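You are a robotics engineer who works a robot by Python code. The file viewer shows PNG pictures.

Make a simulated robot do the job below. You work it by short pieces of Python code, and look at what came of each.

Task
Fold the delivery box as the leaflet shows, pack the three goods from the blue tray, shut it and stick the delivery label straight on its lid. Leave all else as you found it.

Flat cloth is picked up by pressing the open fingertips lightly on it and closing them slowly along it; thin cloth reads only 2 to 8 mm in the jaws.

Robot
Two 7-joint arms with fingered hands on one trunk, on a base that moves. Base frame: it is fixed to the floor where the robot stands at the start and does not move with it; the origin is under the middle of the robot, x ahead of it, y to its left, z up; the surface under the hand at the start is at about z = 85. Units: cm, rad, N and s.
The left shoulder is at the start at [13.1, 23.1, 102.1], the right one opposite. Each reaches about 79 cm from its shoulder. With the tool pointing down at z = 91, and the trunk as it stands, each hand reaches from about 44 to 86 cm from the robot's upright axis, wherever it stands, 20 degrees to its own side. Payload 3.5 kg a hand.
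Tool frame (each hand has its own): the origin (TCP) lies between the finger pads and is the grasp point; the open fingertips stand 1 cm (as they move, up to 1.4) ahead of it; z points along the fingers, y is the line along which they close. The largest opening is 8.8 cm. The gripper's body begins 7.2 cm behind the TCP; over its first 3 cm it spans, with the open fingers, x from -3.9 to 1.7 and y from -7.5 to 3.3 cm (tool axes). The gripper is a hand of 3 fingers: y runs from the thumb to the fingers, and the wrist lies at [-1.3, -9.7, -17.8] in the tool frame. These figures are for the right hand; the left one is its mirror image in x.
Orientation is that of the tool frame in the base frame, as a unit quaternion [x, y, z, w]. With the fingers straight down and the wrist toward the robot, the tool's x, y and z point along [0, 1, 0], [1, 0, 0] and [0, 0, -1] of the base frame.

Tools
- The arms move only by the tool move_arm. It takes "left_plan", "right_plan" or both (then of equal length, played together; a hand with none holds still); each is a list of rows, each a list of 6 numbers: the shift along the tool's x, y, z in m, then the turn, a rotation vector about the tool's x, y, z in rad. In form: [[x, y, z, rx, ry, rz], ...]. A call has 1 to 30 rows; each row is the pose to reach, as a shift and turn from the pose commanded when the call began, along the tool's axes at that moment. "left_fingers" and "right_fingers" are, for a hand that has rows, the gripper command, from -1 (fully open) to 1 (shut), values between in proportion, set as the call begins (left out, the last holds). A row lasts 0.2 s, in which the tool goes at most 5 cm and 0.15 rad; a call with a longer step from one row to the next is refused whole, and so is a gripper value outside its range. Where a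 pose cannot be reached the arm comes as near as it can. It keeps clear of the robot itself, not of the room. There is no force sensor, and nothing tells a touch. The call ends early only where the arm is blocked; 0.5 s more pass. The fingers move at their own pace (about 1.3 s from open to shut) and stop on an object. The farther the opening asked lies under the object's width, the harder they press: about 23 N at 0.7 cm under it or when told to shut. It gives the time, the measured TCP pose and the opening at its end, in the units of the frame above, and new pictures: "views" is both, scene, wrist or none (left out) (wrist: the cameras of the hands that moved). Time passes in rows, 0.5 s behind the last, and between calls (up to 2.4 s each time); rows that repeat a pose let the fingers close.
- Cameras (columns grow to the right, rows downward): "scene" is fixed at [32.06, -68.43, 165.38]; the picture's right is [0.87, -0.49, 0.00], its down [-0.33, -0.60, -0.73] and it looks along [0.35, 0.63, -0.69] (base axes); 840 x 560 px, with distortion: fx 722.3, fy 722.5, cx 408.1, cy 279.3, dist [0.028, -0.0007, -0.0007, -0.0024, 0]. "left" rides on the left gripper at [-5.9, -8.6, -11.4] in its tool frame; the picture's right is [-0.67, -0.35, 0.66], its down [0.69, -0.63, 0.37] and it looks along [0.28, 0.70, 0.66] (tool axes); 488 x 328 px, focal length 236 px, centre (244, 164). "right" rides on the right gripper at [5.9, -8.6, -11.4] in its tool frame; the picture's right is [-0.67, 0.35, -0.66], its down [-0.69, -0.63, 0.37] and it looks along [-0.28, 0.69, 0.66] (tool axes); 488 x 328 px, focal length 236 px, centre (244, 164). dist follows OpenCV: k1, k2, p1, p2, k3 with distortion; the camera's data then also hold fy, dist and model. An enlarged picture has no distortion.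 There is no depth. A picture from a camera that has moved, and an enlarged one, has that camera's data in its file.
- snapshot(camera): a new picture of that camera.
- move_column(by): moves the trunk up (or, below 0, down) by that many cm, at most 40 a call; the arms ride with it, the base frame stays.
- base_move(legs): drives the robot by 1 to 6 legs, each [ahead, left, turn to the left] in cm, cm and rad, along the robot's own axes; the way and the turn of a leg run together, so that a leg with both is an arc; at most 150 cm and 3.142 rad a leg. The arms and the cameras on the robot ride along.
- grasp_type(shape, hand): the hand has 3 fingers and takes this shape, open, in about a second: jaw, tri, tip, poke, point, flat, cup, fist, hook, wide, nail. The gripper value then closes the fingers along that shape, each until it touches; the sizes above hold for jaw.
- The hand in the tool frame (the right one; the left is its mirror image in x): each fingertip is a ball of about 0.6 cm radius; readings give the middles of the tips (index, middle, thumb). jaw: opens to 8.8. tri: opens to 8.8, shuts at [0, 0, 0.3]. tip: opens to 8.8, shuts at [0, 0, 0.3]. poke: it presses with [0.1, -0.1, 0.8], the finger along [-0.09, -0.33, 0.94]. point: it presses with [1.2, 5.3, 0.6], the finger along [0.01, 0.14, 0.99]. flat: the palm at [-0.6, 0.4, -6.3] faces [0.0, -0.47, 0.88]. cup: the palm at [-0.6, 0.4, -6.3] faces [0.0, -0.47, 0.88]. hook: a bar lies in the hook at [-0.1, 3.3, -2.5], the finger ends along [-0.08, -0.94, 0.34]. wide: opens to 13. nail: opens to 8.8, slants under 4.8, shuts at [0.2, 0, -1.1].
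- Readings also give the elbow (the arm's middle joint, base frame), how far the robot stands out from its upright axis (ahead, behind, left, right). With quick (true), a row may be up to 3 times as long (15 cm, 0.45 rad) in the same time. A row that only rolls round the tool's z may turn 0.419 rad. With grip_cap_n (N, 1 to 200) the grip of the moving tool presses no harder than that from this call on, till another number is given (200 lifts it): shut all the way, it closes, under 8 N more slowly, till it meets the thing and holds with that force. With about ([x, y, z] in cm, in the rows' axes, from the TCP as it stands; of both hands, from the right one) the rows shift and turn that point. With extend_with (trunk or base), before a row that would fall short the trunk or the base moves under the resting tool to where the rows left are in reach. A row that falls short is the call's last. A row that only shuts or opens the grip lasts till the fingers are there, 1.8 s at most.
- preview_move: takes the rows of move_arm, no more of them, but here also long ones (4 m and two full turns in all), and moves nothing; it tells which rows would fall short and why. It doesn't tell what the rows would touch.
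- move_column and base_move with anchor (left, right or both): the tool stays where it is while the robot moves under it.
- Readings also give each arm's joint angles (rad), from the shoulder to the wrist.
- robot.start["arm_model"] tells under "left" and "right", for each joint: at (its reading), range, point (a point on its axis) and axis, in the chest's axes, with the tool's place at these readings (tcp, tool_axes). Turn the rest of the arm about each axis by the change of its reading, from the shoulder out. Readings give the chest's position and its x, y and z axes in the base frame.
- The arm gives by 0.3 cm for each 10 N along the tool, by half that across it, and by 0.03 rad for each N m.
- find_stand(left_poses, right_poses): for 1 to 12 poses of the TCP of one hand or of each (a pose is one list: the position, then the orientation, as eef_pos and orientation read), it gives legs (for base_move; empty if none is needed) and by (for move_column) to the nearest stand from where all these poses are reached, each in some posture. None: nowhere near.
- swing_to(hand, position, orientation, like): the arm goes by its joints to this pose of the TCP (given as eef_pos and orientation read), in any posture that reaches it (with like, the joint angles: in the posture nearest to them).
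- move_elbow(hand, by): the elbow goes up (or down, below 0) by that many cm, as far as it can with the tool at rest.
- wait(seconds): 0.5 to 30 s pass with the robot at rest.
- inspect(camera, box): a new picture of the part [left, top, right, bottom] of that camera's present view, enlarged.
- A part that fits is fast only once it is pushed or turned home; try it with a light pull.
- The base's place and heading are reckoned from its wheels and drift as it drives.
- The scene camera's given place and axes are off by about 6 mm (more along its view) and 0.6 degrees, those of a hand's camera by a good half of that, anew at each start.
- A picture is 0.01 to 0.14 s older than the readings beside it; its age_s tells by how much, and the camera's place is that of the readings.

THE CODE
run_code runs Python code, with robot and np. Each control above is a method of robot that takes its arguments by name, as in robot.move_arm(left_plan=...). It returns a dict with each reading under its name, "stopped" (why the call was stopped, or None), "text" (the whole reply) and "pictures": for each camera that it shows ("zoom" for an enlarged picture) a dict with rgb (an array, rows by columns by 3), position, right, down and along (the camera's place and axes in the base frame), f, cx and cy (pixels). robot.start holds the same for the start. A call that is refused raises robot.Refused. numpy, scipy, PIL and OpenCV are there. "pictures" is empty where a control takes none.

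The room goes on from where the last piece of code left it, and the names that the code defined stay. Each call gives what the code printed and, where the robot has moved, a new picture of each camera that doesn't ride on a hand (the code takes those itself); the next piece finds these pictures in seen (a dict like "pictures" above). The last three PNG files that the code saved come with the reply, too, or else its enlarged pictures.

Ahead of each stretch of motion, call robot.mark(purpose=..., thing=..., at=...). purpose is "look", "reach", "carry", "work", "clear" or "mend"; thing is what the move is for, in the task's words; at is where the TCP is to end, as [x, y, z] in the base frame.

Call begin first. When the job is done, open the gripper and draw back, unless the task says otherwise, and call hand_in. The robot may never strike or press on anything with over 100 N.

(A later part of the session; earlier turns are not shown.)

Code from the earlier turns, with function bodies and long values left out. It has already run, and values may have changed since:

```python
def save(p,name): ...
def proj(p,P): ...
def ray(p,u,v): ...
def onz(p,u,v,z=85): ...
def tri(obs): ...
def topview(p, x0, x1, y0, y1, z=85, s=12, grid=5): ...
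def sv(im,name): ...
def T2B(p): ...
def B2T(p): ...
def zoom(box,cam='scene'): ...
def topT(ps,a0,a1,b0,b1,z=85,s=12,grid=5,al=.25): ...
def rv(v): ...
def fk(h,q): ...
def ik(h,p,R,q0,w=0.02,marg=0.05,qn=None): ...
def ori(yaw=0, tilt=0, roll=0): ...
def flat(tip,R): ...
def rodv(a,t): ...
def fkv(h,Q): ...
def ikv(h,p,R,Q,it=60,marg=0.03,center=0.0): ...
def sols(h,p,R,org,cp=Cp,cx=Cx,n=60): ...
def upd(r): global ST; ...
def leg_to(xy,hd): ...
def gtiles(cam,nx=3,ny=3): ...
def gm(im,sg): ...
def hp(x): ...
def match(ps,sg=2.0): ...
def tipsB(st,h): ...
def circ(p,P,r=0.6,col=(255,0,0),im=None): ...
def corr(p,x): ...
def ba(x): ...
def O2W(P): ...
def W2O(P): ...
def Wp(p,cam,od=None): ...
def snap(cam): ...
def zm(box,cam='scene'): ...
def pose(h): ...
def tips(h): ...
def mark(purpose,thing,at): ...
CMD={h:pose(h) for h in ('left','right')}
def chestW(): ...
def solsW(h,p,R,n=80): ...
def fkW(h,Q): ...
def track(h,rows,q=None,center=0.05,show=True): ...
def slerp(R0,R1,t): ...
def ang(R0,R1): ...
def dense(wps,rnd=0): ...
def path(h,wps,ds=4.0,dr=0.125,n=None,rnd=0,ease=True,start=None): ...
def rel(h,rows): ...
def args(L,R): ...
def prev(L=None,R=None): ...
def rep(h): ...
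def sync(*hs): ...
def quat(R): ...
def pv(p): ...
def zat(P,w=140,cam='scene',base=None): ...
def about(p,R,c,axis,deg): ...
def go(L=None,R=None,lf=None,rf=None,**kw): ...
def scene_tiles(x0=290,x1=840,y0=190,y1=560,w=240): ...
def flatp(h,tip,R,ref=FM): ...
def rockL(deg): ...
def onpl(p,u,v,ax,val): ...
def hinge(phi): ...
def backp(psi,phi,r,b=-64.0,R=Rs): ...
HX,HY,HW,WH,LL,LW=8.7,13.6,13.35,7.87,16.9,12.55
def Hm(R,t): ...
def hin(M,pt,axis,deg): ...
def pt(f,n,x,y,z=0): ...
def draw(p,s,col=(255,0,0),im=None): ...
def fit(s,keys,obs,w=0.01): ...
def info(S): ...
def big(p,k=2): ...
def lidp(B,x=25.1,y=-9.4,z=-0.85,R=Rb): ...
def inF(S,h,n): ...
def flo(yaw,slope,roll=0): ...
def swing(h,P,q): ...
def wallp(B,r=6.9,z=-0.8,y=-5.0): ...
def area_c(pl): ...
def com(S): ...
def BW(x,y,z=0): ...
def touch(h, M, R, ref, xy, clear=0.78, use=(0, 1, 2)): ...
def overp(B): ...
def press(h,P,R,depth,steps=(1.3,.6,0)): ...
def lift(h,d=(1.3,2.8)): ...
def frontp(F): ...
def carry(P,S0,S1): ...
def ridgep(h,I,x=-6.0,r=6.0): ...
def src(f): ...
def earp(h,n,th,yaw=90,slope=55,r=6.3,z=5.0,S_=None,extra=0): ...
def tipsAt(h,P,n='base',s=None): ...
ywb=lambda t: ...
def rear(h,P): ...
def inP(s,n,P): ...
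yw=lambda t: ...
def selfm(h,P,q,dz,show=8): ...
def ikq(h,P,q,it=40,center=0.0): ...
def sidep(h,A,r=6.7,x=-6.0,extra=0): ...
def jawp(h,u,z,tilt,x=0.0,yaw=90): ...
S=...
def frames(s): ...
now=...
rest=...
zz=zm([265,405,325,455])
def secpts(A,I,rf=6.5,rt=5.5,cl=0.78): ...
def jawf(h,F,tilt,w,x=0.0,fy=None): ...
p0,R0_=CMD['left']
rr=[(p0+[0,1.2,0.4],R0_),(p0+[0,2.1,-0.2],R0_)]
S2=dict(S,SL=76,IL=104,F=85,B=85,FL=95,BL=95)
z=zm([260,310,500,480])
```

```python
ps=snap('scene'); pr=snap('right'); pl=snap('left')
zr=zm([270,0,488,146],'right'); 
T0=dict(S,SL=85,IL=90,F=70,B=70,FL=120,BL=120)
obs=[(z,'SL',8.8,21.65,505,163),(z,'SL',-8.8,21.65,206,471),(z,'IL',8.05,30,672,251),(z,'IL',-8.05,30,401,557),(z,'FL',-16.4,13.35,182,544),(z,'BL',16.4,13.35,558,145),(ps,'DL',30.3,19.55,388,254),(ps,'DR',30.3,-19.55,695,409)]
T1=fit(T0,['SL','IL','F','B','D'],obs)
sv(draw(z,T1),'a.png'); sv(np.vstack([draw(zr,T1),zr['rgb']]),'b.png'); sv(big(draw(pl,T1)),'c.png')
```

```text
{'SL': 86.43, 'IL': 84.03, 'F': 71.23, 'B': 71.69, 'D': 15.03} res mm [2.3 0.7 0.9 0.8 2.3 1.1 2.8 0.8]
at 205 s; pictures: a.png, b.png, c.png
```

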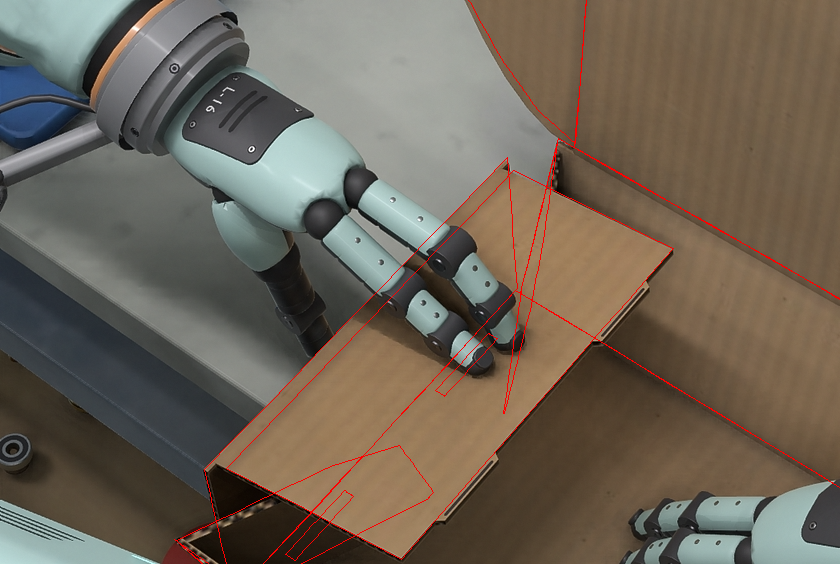

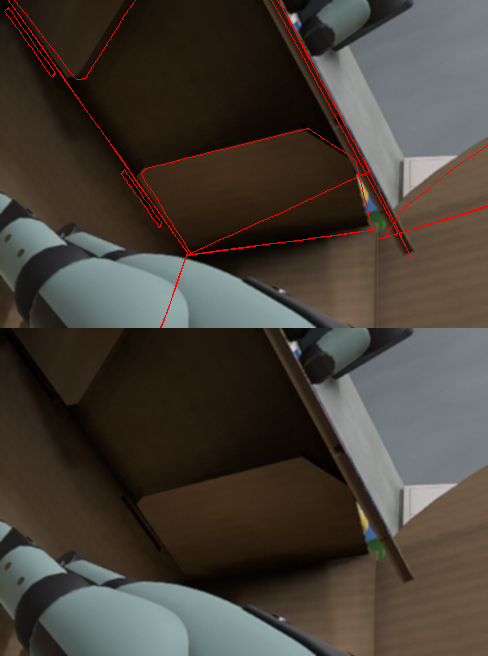

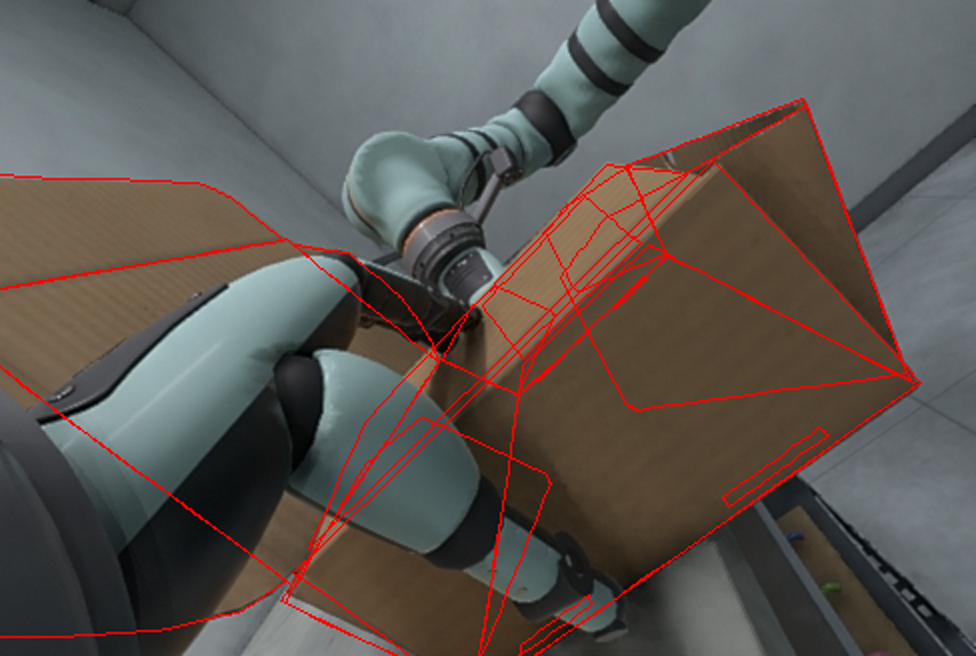

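```python
c=tips('right')[1]
Rr=[about(*CMD['right'],c,[0,0,1],d) for d in (-4,-9.5,-14)]
Lr=[CMD['left']]*2
for A,I,t,cl in ((76,96,38,.78),(72,84,39,.78),(63,72,40,.78),(52,60,41,.9),(46,54,41,2.2)):
    F_,T_=secpts(A,I,cl=cl); P,th=jawf('left',F_,t,8.8); Lr.append(P)
mark('mend','left inner flap of the box',Lr[-1][0])
go(L=Lr,R=Rr)
z=zm([230,310,470,480]); ps=snap('scene'); S.update(F=69,B=69); sv(draw(z,S),'a.png'); sv(draw(ps,S),'b.png')
```

```text
left tcp [ 41.44 -28.71  94.49] off [-0.05 -0.01 -0.19] rot [-0.3 -0.2 -0. ] w 8.17 q [ 1.05  1.61 -0.67  1.77 -0.51  1.3   1.29] elbow [ 15.   0. 102.]
   tips [[41.01, -32.47, 97.41], [42.4, -32.52, 97.45], [41.42, -24.9, 91.04]] tool [[-0.47, 4.75, 0.28], [0.92, 4.82, 0.3], [0.01, -5.14, 0.08]]
right tcp [ 41.3  -58.65  85.56] off [0.12 0.4  0.74] rot [ 3.  -1.6  0.1] w 8.06 q [ 1.67  1.06 -1.06  2.   -1.93  1.45  2.72] elbow [ 31. -92. 101.]
   tips [[42.33, -50.43, 86.06], [44.31, -50.16, 85.43], [39.28, -52.49, 88.45]] tool [[0.98, 7.99, -2.02], [-0.87, 8.84, -1.52], [3.4, 4.85, -3.9]]
at 207 s; pictures: scene, a.png, b.png
```

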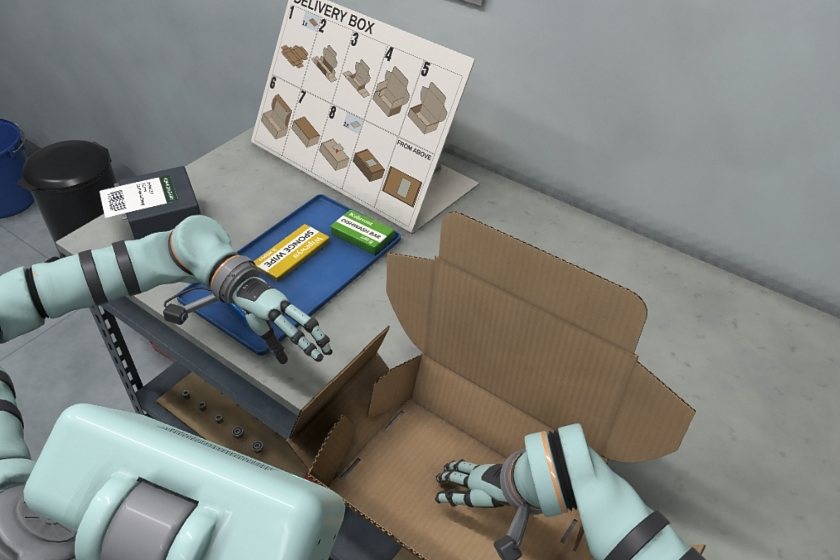

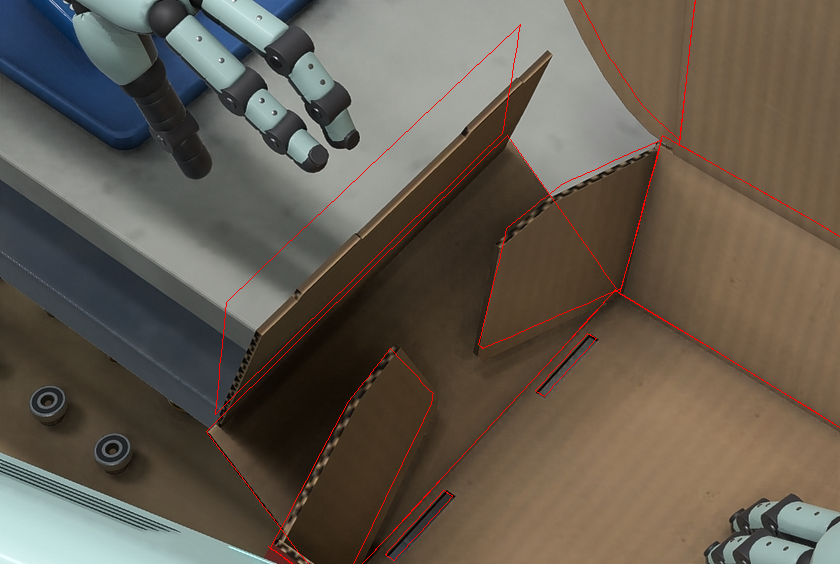

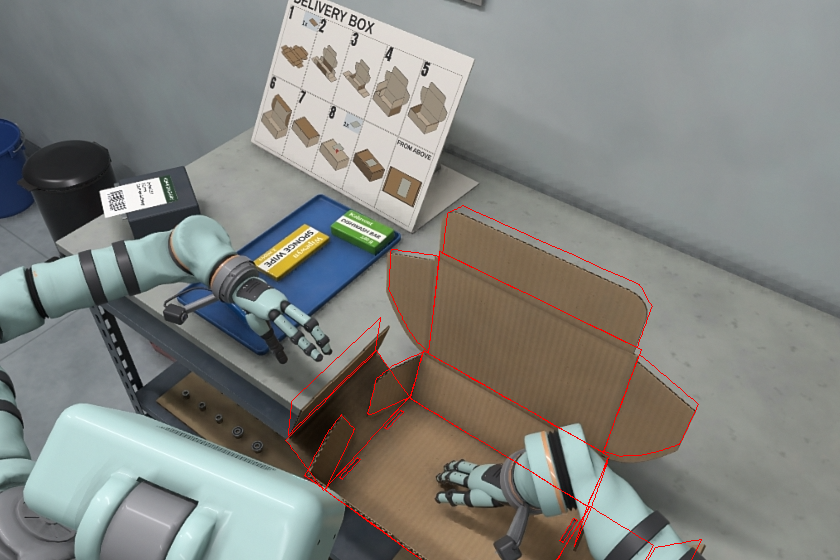

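```python
S.update(F=71,B=71.7,IL=67,SL=46)
RL=ori(-90+S['yaw'],33)
wp=[(BW(7,26.5,14),RL),(BW(15.2,25.5,16.3),RL),(BW(15.0,17.8,16.3),RL)]
Lr=path('left',wp,rnd=2.5)
ph=[(BW(x,17.8,16.3),RL) for x in (13.2,11.8,10.5,9.5,9.0)]
track('left',Lr+ph,show=3)
mark('work','back wall of the box',ph[-1][0])
go(L=Lr+ph,lf=0.9)
z=zm([300,220,540,420]); ps=snap('scene'); S2=dict(S,B=85); sv(draw(z,S2),'a.png'); sv(draw(ps,S2),'b.png')
```

```text
0 [ 1.17  1.54 -0.71  1.65 -0.64  1.38  1.36] err 0.00 elbow [ 17.  -0. 102.] wrist [ 44.  -9. 104.]
3 [ 1.65  1.2  -0.9   1.   -1.06  1.82  1.31] err 0.00 elbow [ 27.  -8. 103.] wrist [ 55.  -9. 110.]
6 [ 1.73  1.04 -0.92  0.97 -1.07  1.67  1.45] err 0.00 elbow [ 30. -12. 103.] wrist [ 58. -17. 111.]
9 [ 1.62  1.19 -0.86  1.29 -0.98  1.5   1.61] err 0.00 elbow [ 27.  -8. 103.] wrist [ 53. -17. 111.]
11 [ 1.59  1.24 -0.85  1.38 -0.95  1.45  1.64] err 0.00 elbow [ 26.  -7. 103.] wrist [ 52. -17. 111.]
left tcp [ 50.61 -35.18 101.38] off [ 0.04 -0.07 -0.09] rot [-0.1 -0.   0.1] w 0.51 q [ 1.56  1.24 -0.79  1.4  -0.98  1.45  1.67] elbow [ 26.  -7. 102.]
   tips [[50.12, -36.08, 101.55], [51.49, -35.94, 101.59], [50.6, -34.6, 100.77]] tool [[-0.5, 0.84, 0.34], [0.87, 0.76, 0.25], [0.0, -0.82, 0.19]]
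at 210 s; pictures: scene, a.png, b.png
```

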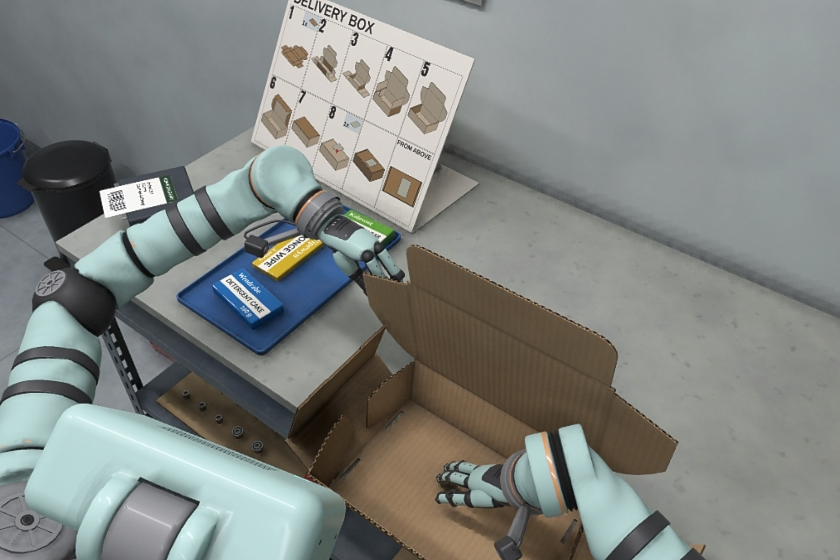

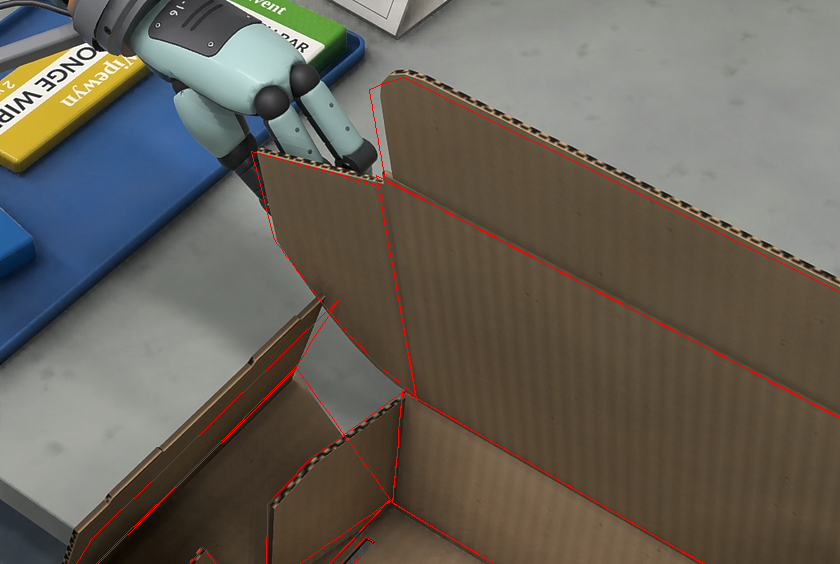

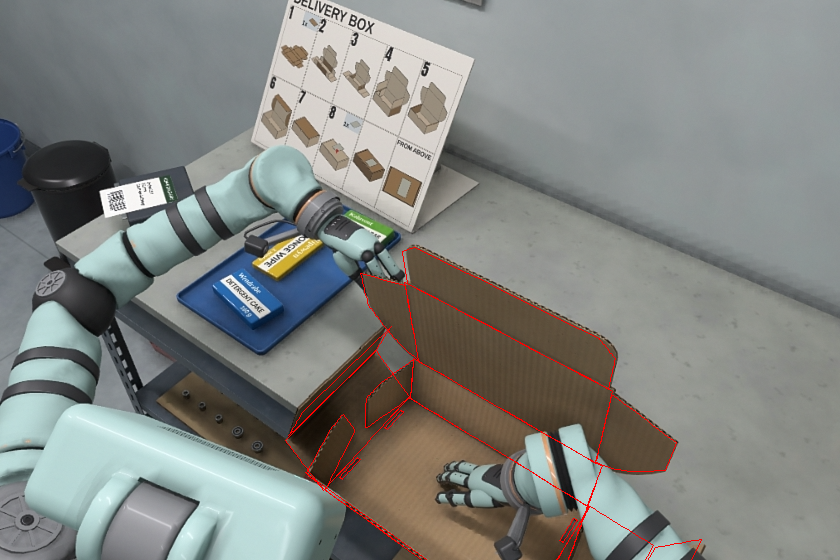

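```python
RL2=ori(-90+S['yaw'],8)
wp=[(BW(9.8,19.0,16.5),RL),(BW(8.8,23.5,16.8),RL),(BW(0,22.5,17),ori(-90,26)),(BW(-13.5,13,14),RL2),(BW(-14.2,8.0,6.3),RL2)]
Lr=path('left',wp,rnd=2.0)
ph=[(BW(x,8.0,6.3),RL2) for x in (-13.0,-11.9,-10.9,-10.4)]
for P in Lr: print(inP(S,'base',P[0]))
track('left',Lr+ph,show=2); prev(Lr+ph)
```

```text
[ 9.5 20.  16.6]
[ 7.7 23.2 16.8]
[ 3.8 22.9 16.9]
[-0.1 22.2 16.9]
[-3.4 20.1 16.2]
[-6.6 17.9 15.5]
[-9.8 15.6 14.8]
[-12.8  13.3  13.9]
[-13.8  11.   10.9]
[-14.1   8.9   7.6]
[-14.2   8.    6.3]
0 [ 1.57  1.25 -0.81  1.32 -0.99  1.54  1.59] err 0.00 elbow [ 26.  -6. 102.] wrist [ 52. -15. 111.]
2 [ 1.49  1.46 -0.76  1.56 -0.92  1.52  1.63] err 0.00 elbow [ 21.  -3. 104.] wrist [ 46. -13. 113.]
4 [ 1.48  1.61 -0.73  1.91 -0.9   1.34  1.87] err 0.00 elbow [ 17.  -1. 106.] wrist [ 39. -17. 114.]
6 [ 1.61  1.63 -0.76  2.21 -1.03  1.21  2.23] err 0.00 elbow [ 17.  -1. 108.] wrist [ 33. -24. 115.]
8 [ 1.72  1.51 -0.87  2.41 -1.25  1.08  2.6 ] err 0.00 elbow [ 21.  -3. 108.] wrist [ 29. -30. 112.]
10 [ 1.71  1.38 -1.01  2.47 -1.48  0.95  2.81] err 0.00 elbow [ 24.  -5. 106.] wrist [ 29. -33. 108.]
12 [ 1.71  1.36 -1.04  2.38 -1.45  0.97  2.72] err 0.00 elbow [ 24.  -5. 106.] wrist [ 31. -33. 108.]
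14 [ 1.72  1.35 -1.06  2.33 -1.43  0.98  2.66] err 0.00 elbow [ 25.  -5. 106.] wrist [ 32. -33. 108.]
every row is in reach
left fingertips at the last pose, as now bent (base frame): [[46.6, -29.8, 91.3], [47.9, -29.2, 91.3], [46.5, -28.1, 91.2]]
at 210 s; pictures: scene
```

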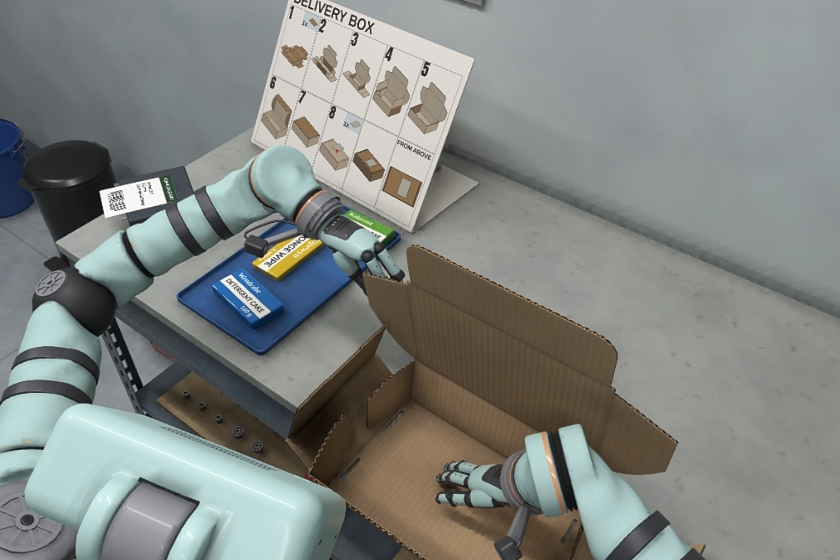

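```python
wp=[(BW(10.0,19.0,16.5),RL),(BW(9.2,23.5,16.8),RL),(BW(0,22.8,17.3),ori(-90,26)),(BW(-13.5,14,15.2),RL2),(BW(-14.2,8.0,6.3),RL2)]
Lr=path('left',wp,rnd=2.0)
mark('work','front wall of the box',ph[-1][0])
go(L=Lr+ph)
z=zm([230,310,470,480]); ps=snap('scene'); S2=dict(S,B=85,F=90); sv(draw(z,S2),'a.png'); sv(draw(ps,S2),'b.png'); sv(big(draw(snap('left'),S2)),'c.png')
```

```text
left tcp [ 31.22 -45.24  91.43] off [-0.07 -0.08 -0.04] rot [ 0.  0. -0.] w 0.4 q [ 1.66  1.33 -0.97  2.35 -1.48  1.03  2.69] elbow [ 25.  -5. 105.]
   tips [[30.59, -46.19, 91.12], [32.13, -46.12, 91.18], [31.21, -44.39, 91.14]] tool [[-0.64, 0.89, 0.44], [0.9, 0.85, 0.37], [0.0, -0.88, 0.17]]
at 214 s; pictures: scene, a.png, b.png, c.png
```

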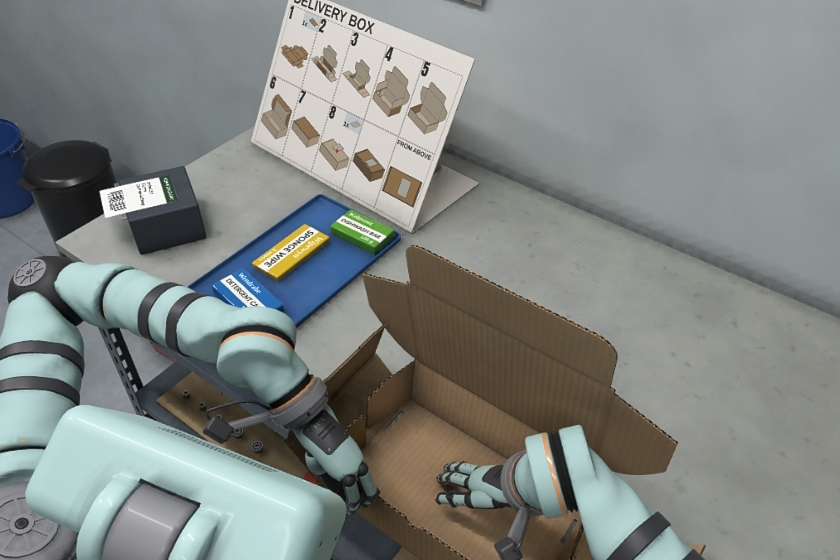

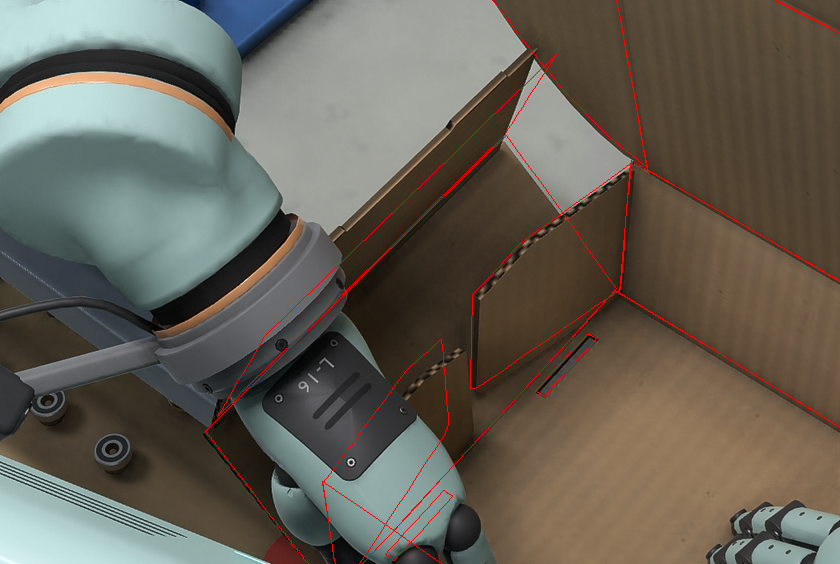

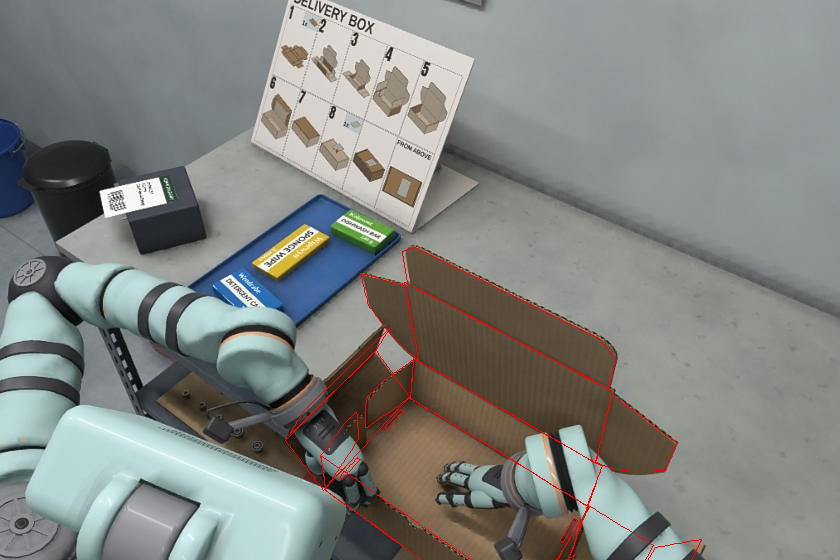

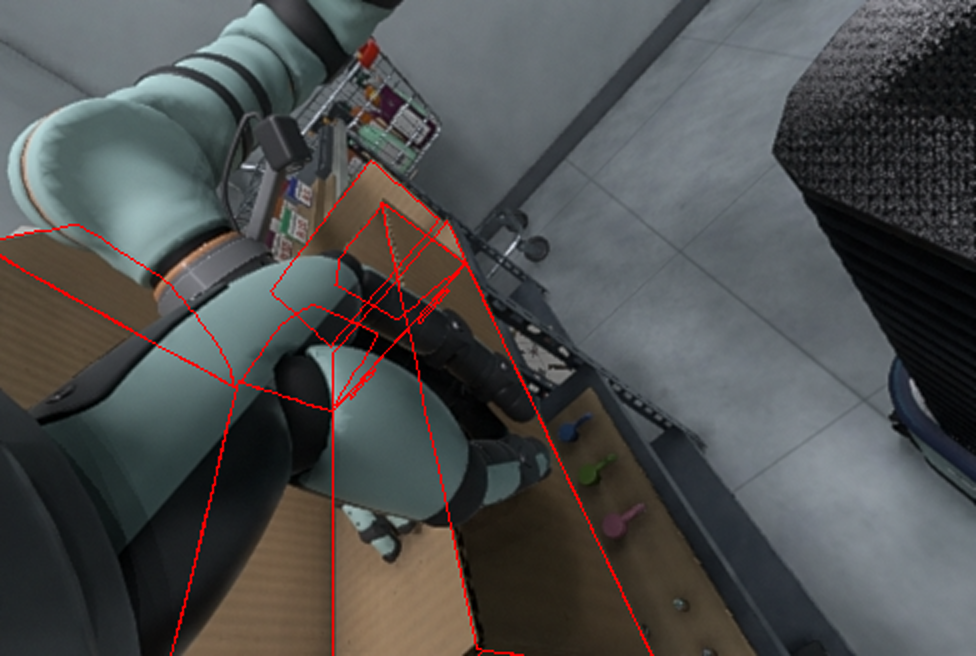

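```python
S.update(B=84.5)
rr=[(BW(x,8.0,z_),RL2) for x,z_ in ((-10.7,6.3),(-11.2,6.3),(-11.8,6.4),(-12.6,6.8))]
F_,T_=secpts(44,62,cl=2.0); pre,_=jawf('left',F_,41,8.8)
ap=path('left',[(BW(-13,12.5,14.5),ori(-90,14)),(BW(-8,22.5,15.5),ori(-90,28)),pre],rnd=2.5,start=rr[-1])
track('left',rr+ap,show=3)
mark('reach','left inner flap of the box',pre[0])
go(L=rr+ap,lf=-1)
z=zm([230,310,470,480]); ps=snap('scene'); S2=dict(S,F=80); sv(draw(z,S2),'a.png'); sv(draw(ps,S2),'b.png')
```

```text
0 [ 1.66  1.33 -0.98  2.34 -1.47  1.03  2.67] err 0.00 elbow [ 25.  -5. 105.] wrist [ 32. -33. 108.]
3 [ 1.69  1.36 -0.97  2.4  -1.46  1.01  2.74] err 0.00 elbow [ 24.  -5. 105.] wrist [ 30. -33. 108.]
6 [ 1.61  1.64 -0.76  2.32 -0.98  1.08  2.32] err 0.00 elbow [ 17.  -1. 108.] wrist [ 30. -26. 114.]
9 [ 1.27  1.86 -0.74  2.03 -0.51  1.22  1.53] err 0.00 elbow [ 11.   0. 109.] wrist [ 36. -13. 110.]
12 [ 1.17  1.62 -0.82  1.77 -0.47  1.28  1.27] err 0.00 elbow [ 16.   0. 103.] wrist [ 43. -10. 102.]
left tcp [ 41.29 -29.13  94.6 ] off [-0.21  0.28  0.11] rot [ 0.   0.2 -0.1] w 8.03 q [ 1.11  1.62 -0.76  1.78 -0.48  1.28  1.28] elbow [ 15.   0. 103.]
   tips [[40.87, -32.93, 97.65], [42.23, -33.12, 97.59], [41.19, -25.42, 91.25]] tool [[-0.47, 4.86, 0.18], [0.89, 4.98, 0.36], [-0.04, -5.0, 0.1]]
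at 217 s; pictures: scene, a.png, b.png
```

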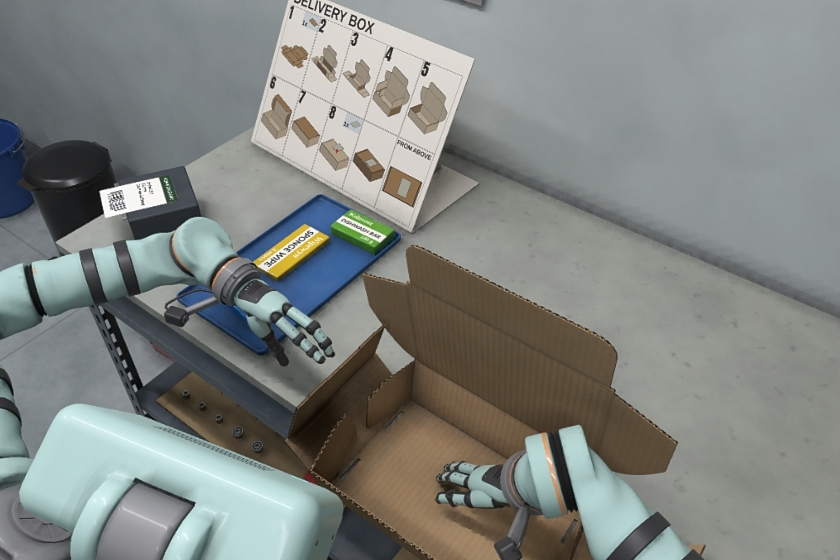

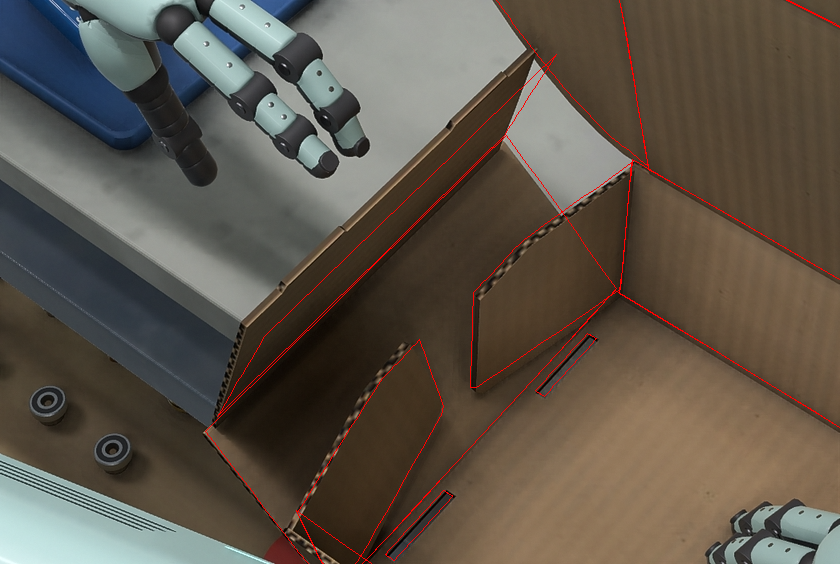

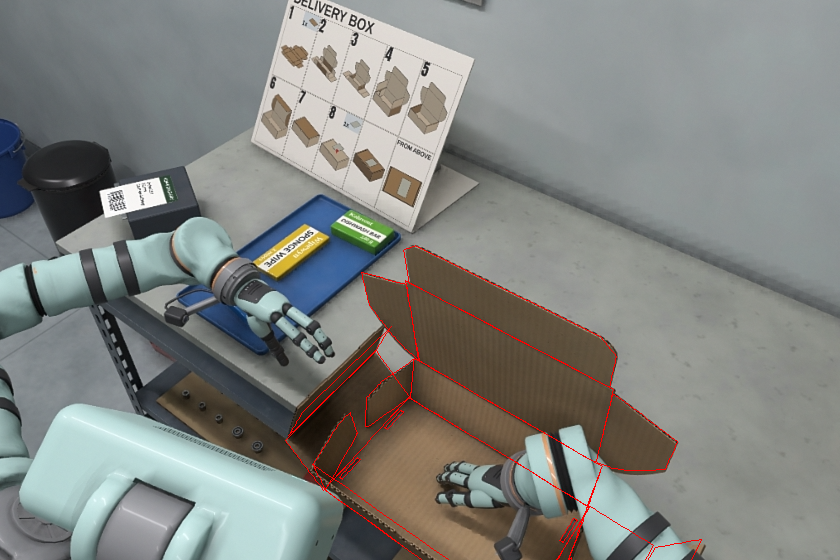

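```python
S.update(F=77)
S=fit(S,['SL','IL','F','FL'],[(z,'SL',-8.8,21.65,207,432),(z,'SL',8.8,21.65,503,144),(z,'IL',8.05,30,533,51),(z,'IL',-8.05,30,241,324),(z,'FL',-16.4,13.35,289,527),(z,'FL',-14.8,21.5,406,345)])
zz=zm([355,305,415,350]); sv(draw(zz,S),'a.png'); save(zz,'c.png')
pr=snap('right'); zr=zm([300,0,488,126],'right'); sv(np.vstack([draw(zr,S),zr['rgb']]),'b.png')
f=frames(S); print(inP(S,'DL',pt(f,'IL',8.05,30)))
```

```text
{'SL': 42.29, 'IL': 65.89, 'F': 75.47, 'FL': 79.91} res mm [2.8 3.  2.4 0.6 1.  1.3]
[22.2 16.9  0.4]
at 220 s; pictures: a.png, c.png, b.png
```

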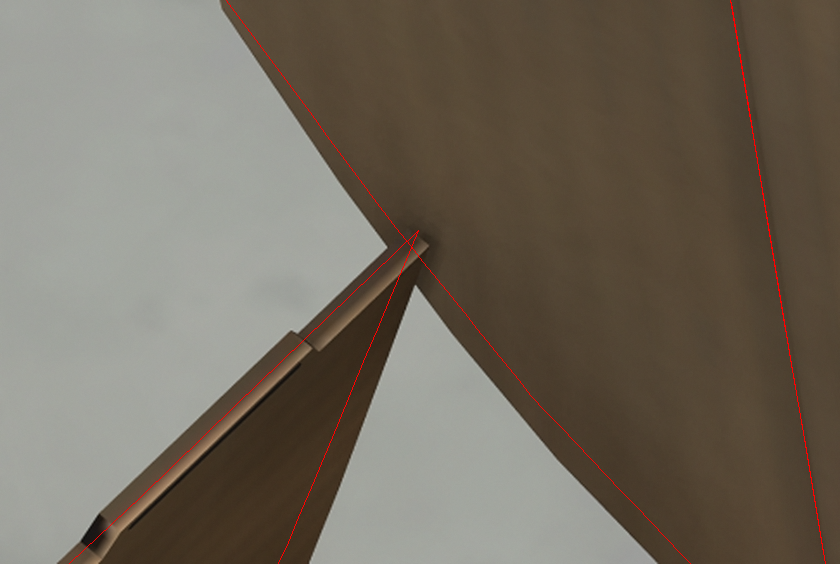

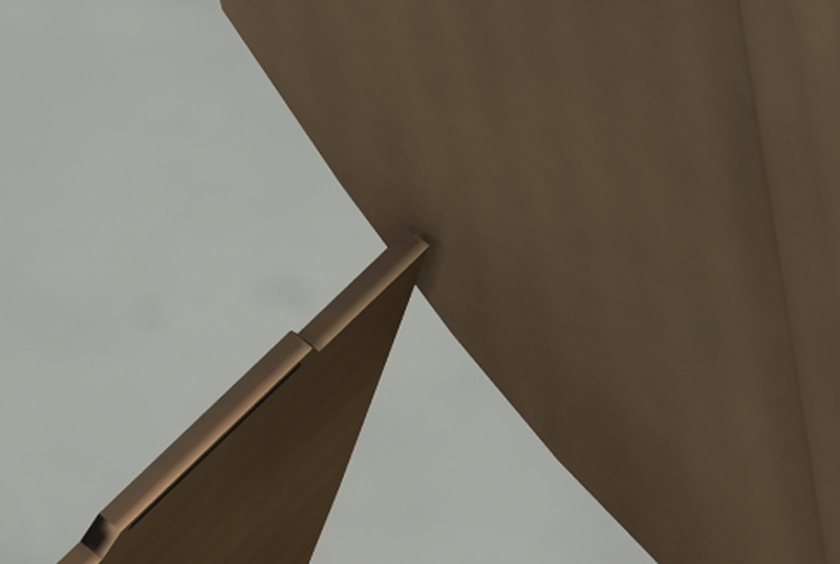

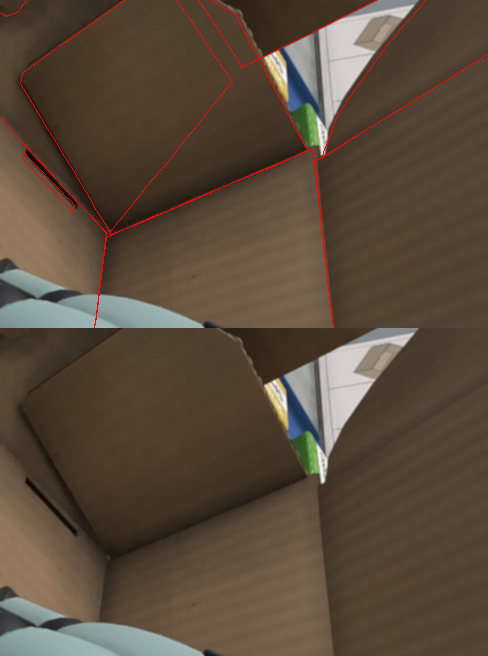

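```python
def vpose(h,A,I,rf,rt,x=0.0,w=None,clf=0.78,clt=0.78):
    F_,_=secpts(A,I,rf=rf,cl=clf); _,T_=secpts(A,I,rt=rt,cl=clt); d=F_-T_; t=np.degrees(np.arctan2(d[1],-d[0])); ww=np.linalg.norm(d)-1.2
    tt=np.radians(t); yv=np.array([-np.cos(tt),np.sin(tt)]); zv=np.array([-np.sin(tt),-np.cos(tt)])
    c=T_+yv*((ww if w is None else w)/2+0.62)-zv*0.2
    return jawp(h,c[0],c[1],t,x),t,ww
rr=[]
for A,I,t,cl in ((43,65,43,1.1),(47,69,44,.78),(54,74,45,.78),(61,78,46,.78)):
    F_,T_=secpts(A,I,cl=cl); P,th=jawf('left',F_,t,7.0,fy=4.05); rr.append(P); print(A,I,np.round(F_,2),'thumb',np.round(th,2),np.round(T_,2))
for A,I in ((68,81),(75,76),(82,72),(87,69),(90,68)):
    P,t,w=vpose('left',A,I,6.5,6.4,w=6.9); rr.append(P); print(A,I,round(t),round(w,1),inP(S,'base',P[0]))
rr=[(CMD['left'][0]+[0,-0.8,0.1],slerp(CMD['left'][1],rr[0][1],.5))]+rr
track('left',rr,show=3)
mark('work','left side wall of the box',rr[-1][0])
go(L=rr,lf=-0.57)
S2=dict(S,SL=90,IL=70,FL=93,BL=90)
z=zm([260,310,500,480]); sv(draw(z,S2),'a.png'); zr=zm([240,0,488,166],'right'); sv(np.vstack([draw(zr,S2),zr['rgb']]),'b.png'); sv(big(draw(snap('left'),S2)),'c.png')
```

```text
43 65 [ 4.96 12.05] thumb [11.    6.58] [4.77 2.95]
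47 69 [ 3.38 12.11] thumb [9.32 6.53] [4.32 3.49]
54 74 [ 1.37 12.16] thumb [7.22 6.48] [3.86 3.99]
61 78 [-0.47 11.94] thumb [5.28 6.16] [3.35 4.43]
68 81 48 6.7 [ 0.  14.2  8.8]
75 76 45 6.8 [ 0.  13.3  9. ]
82 72 42 6.9 [ 0.  12.3  9.1]
87 69 39 6.9 [ 0.  11.7  9.1]
90 68 37 6.9 [ 0.  11.2  9. ]
0 [ 1.12  1.58 -0.76  1.78 -0.48  1.25  1.29] err 0.00 elbow [ 16.   0. 102.] wrist [ 43. -11. 101.]
3 [ 1.15  1.5  -0.77  1.85 -0.44  1.08  1.37] err 0.00 elbow [ 18.  -1. 101.] wrist [ 43. -16. 100.]
6 [ 1.23  1.41 -0.84  1.91 -0.46  0.91  1.48] err 0.00 elbow [ 20.  -2. 100.] wrist [ 43. -20. 100.]
9 [ 1.43  1.4  -0.99  1.94 -0.62  0.85  1.7 ] err 0.00 elbow [ 22.  -3. 102.] wrist [ 43. -23. 103.]
left tcp [ 41.75 -41.89  94.23] off [ 0.1  -0.1   0.07] rot [-0.1 -0.  -0. ] w 6.53 q [ 1.42  1.4  -0.96  1.95 -0.64  0.86  1.73] elbow [ 22.  -3. 102.]
   tips [[41.32, -45.07, 96.11], [42.66, -44.85, 96.07], [41.69, -38.94, 91.66]] tool [[-0.46, 3.67, 0.4], [0.88, 3.48, 0.31], [-0.02, -3.9, 0.29]]
at 223 s; pictures: scene, a.png, b.png, c.png
```

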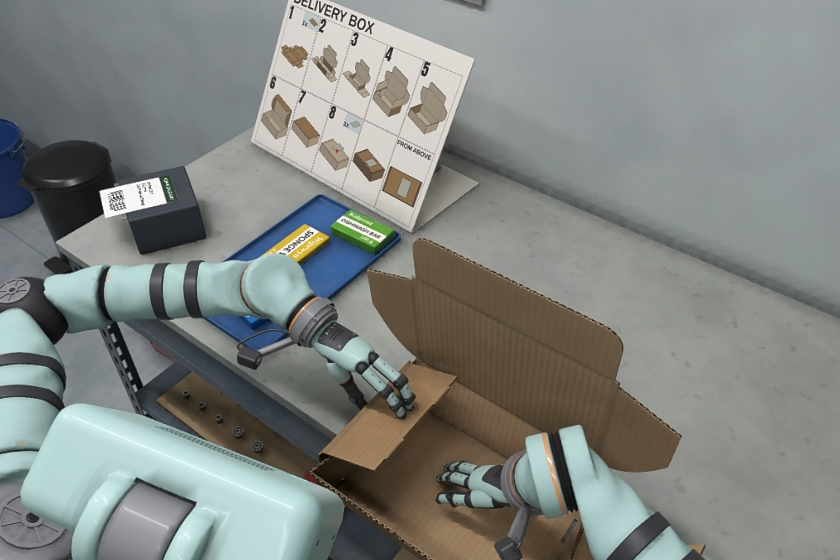

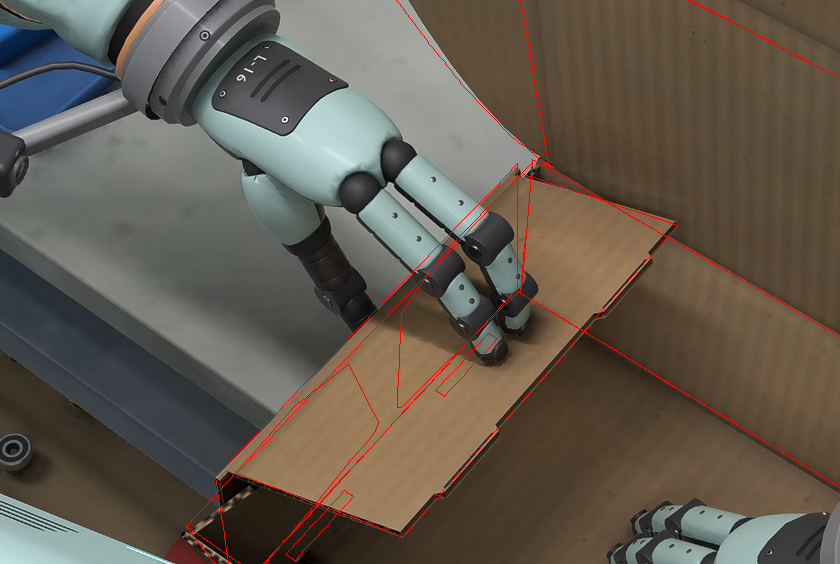

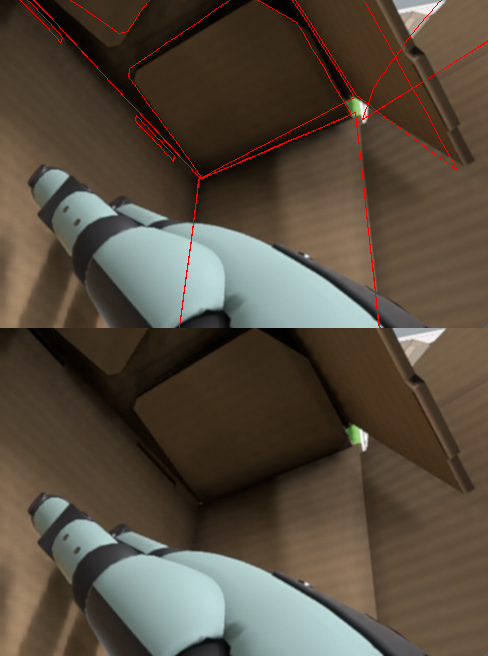

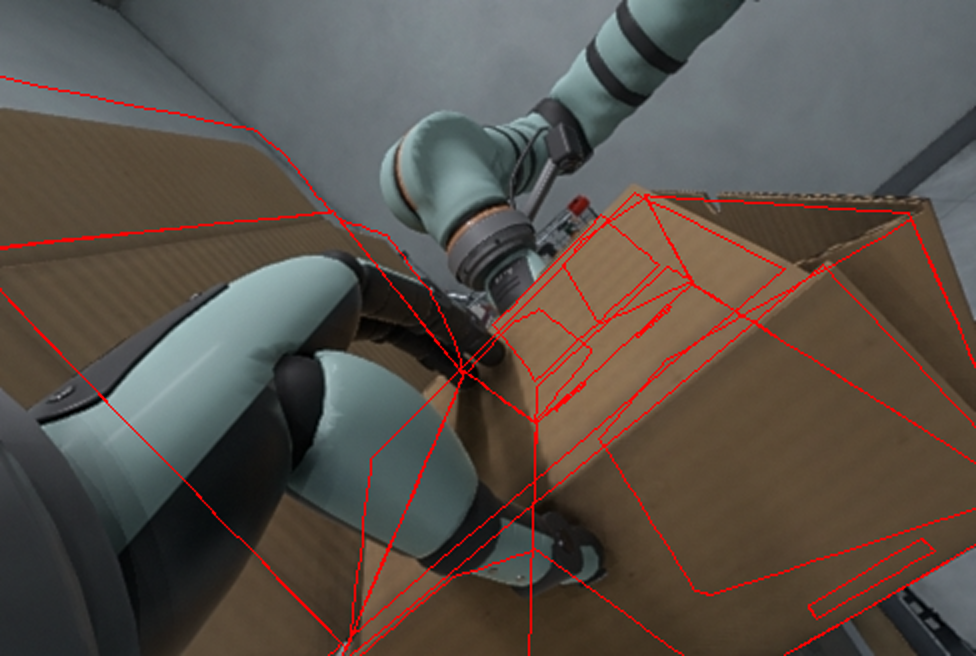

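```python
T1=fit(dict(S2,B=82,F=73),['SL','IL','F','B','FL'],[(z,'SL',-8.8,21.65,219,478),(z,'IL',8.05,30,673,223),(z,'IL',-8.05,30,401,532),(z,'FL',-16.4,13.35,183,537),(z,'FL',-16.1,17.6,256,489),(z,'BL',16.4,13.35,538,160)])
rr=[]
for I,rf,rt in ((75,6.3,6.1),(83,6.1,5.7),(91,6.0,5.3),(98,6.0,4.9)):
    P,t,w=vpose('left',90,I,rf,rt,w=6.55); rr.append(P); print(I,round(t),round(w,1),inP(S,'base',P[0]))
go(L=rr)
S2=dict(S,SL=90,IL=98,FL=98,BL=93,F=80,B=83)
z=zm([260,310,500,480]); sv(draw(z,S2),'a.png'); zr=zm([240,0,488,166],'right'); sv(np.vstack([draw(zr,S2),zr['rgb']]),'b.png'); sv(big(draw(snap('left'),S2)),'c.png')
```

```text
{'SL': 90.22, 'IL': 68.23, 'F': 71.04, 'B': 82.41, 'FL': 120.06} res mm [ 1.1  1.6  0.3  2.8 11.5  0.7]
75 33 6.8 [ 0.  11.2  8.4]
83 30 6.6 [ 0.  11.1  7.8]
91 27 6.4 [ 0.  11.   7.3]
98 25 6.3 [ 0.  10.9  6.7]
left tcp [ 41.78 -42.16  92.04] off [ 0.13 -0.06  0.16] rot [-0.4 -0.3  0.2] w 7.19 q [ 1.6   1.38 -1.12  1.96 -0.87  0.88  1.93] elbow [ 24.  -4. 104.]
   tips [[41.3, -46.05, 93.4], [42.7, -46.04, 93.54], [41.7, -38.58, 90.01]] tool [[-0.54, 4.09, 0.41], [0.86, 4.16, 0.3], [-0.04, -4.1, 0.32]]
at 224 s; pictures: scene, a.png, b.png, c.png
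```

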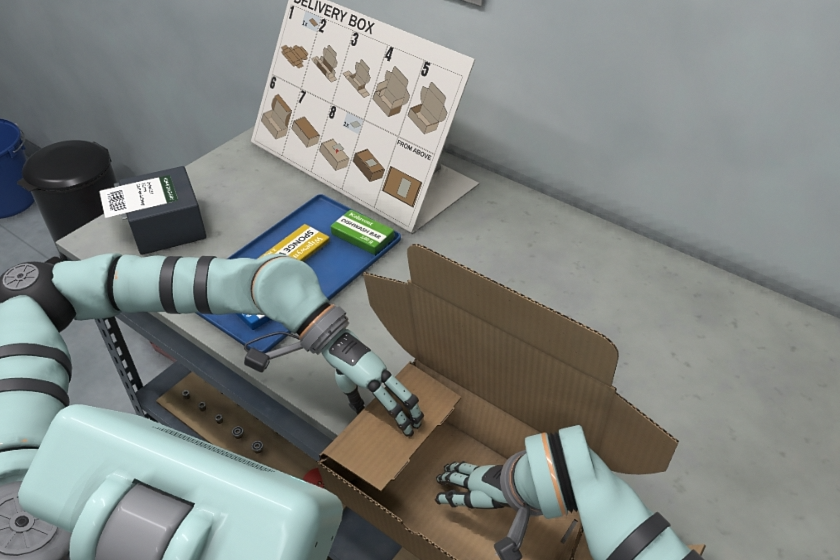

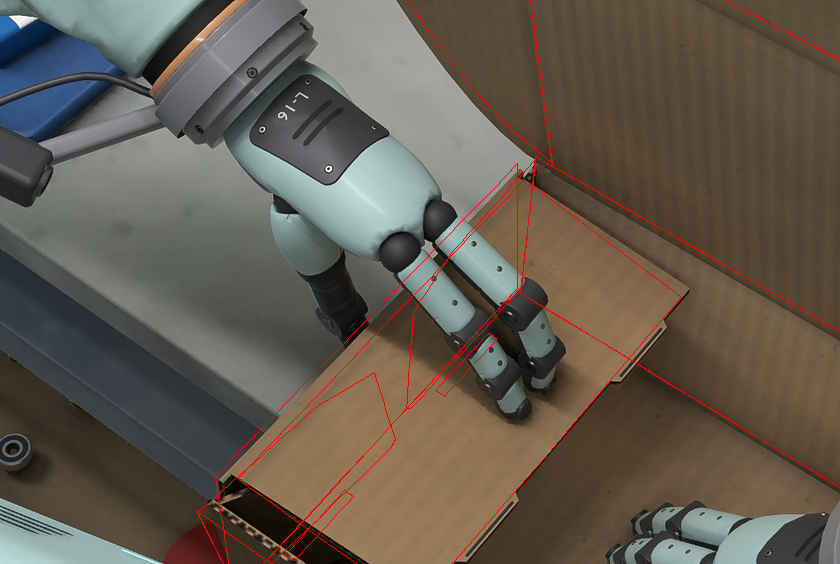

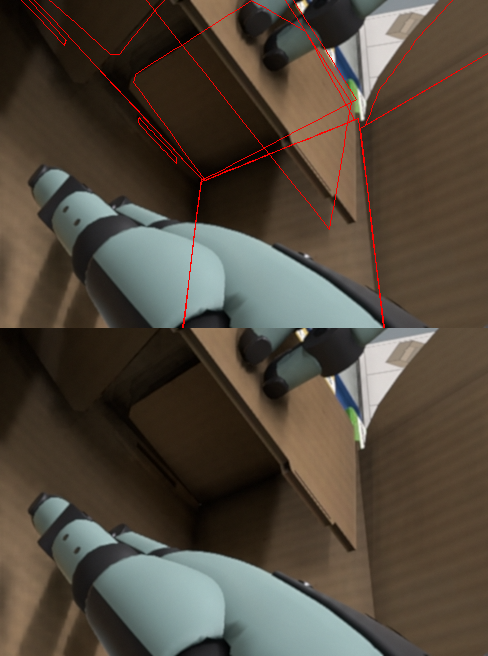

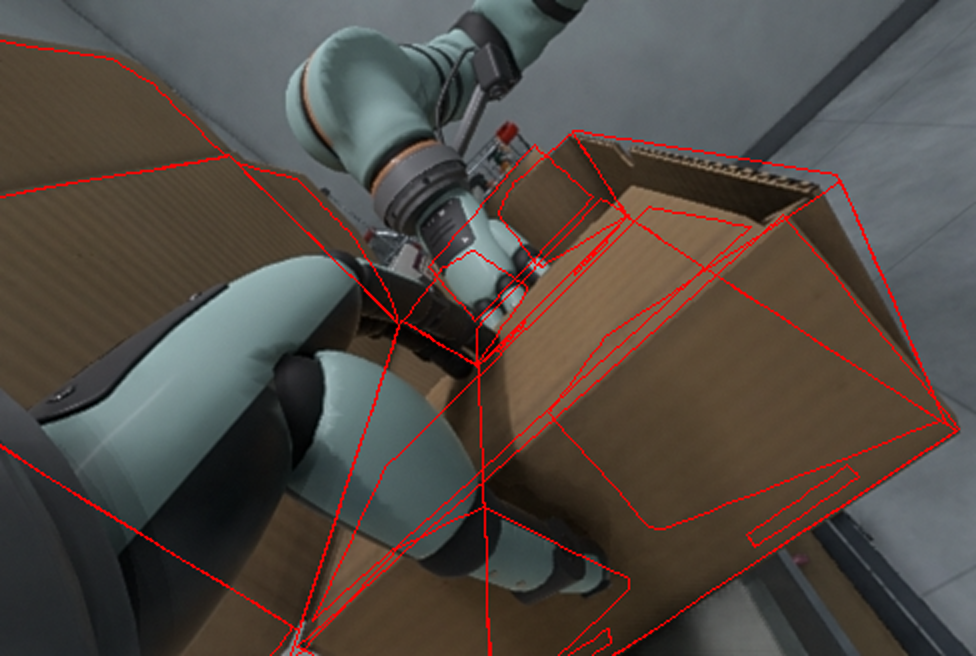

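```python
rr=[]
for I,rf,rt in ((104,5.4,5.0),(111,5.5,4.7),(118,5.8,4.4),(126,6.1,4.1)):
    P,t,w=vpose('left',89,I,rf,rt,w=5.3); rr.append(P); print(I,round(t),round(w,1),inP(S,'base',P[0]))
go(L=rr,lf=-0.2)
S2=dict(S,SL=90,IL=122,FL=95,BL=93,F=88,B=86)
z=zm([260,310,500,480]); sv(draw(z,S2),'a.png'); zr=zm([240,0,488,166],'right'); sv(np.vstack([draw(zr,S2),zr['rgb']]),'b.png'); sv(big(draw(snap('left'),S2)),'c.png')
```

```text
104 23 5.5 [ 0.  11.5  6.5]
111 20 5.4 [ 0.  11.5  6. ]
118 16 5.3 [ 0.  11.4  5.5]
126 11 5.1 [ 0.  11.3  4.9]
left tcp [ 41.45 -41.8   91.67] off [-0.21 -0.05  1.62] rot [-2.5 -0.7  0.5] w 6.01 q [ 1.77  1.35 -1.25  1.95 -1.09  0.99  2.11] elbow [ 25.  -6. 107.]
   tips [[41.12, -45.75, 92.33], [42.53, -45.91, 92.42], [41.38, -38.74, 90.68]] tool [[-0.4, 3.99, 0.25], [1.01, 4.19, 0.22], [-0.01, -3.21, 0.27]]
at 226 s; pictures: scene, a.png, b.png, c.png
```

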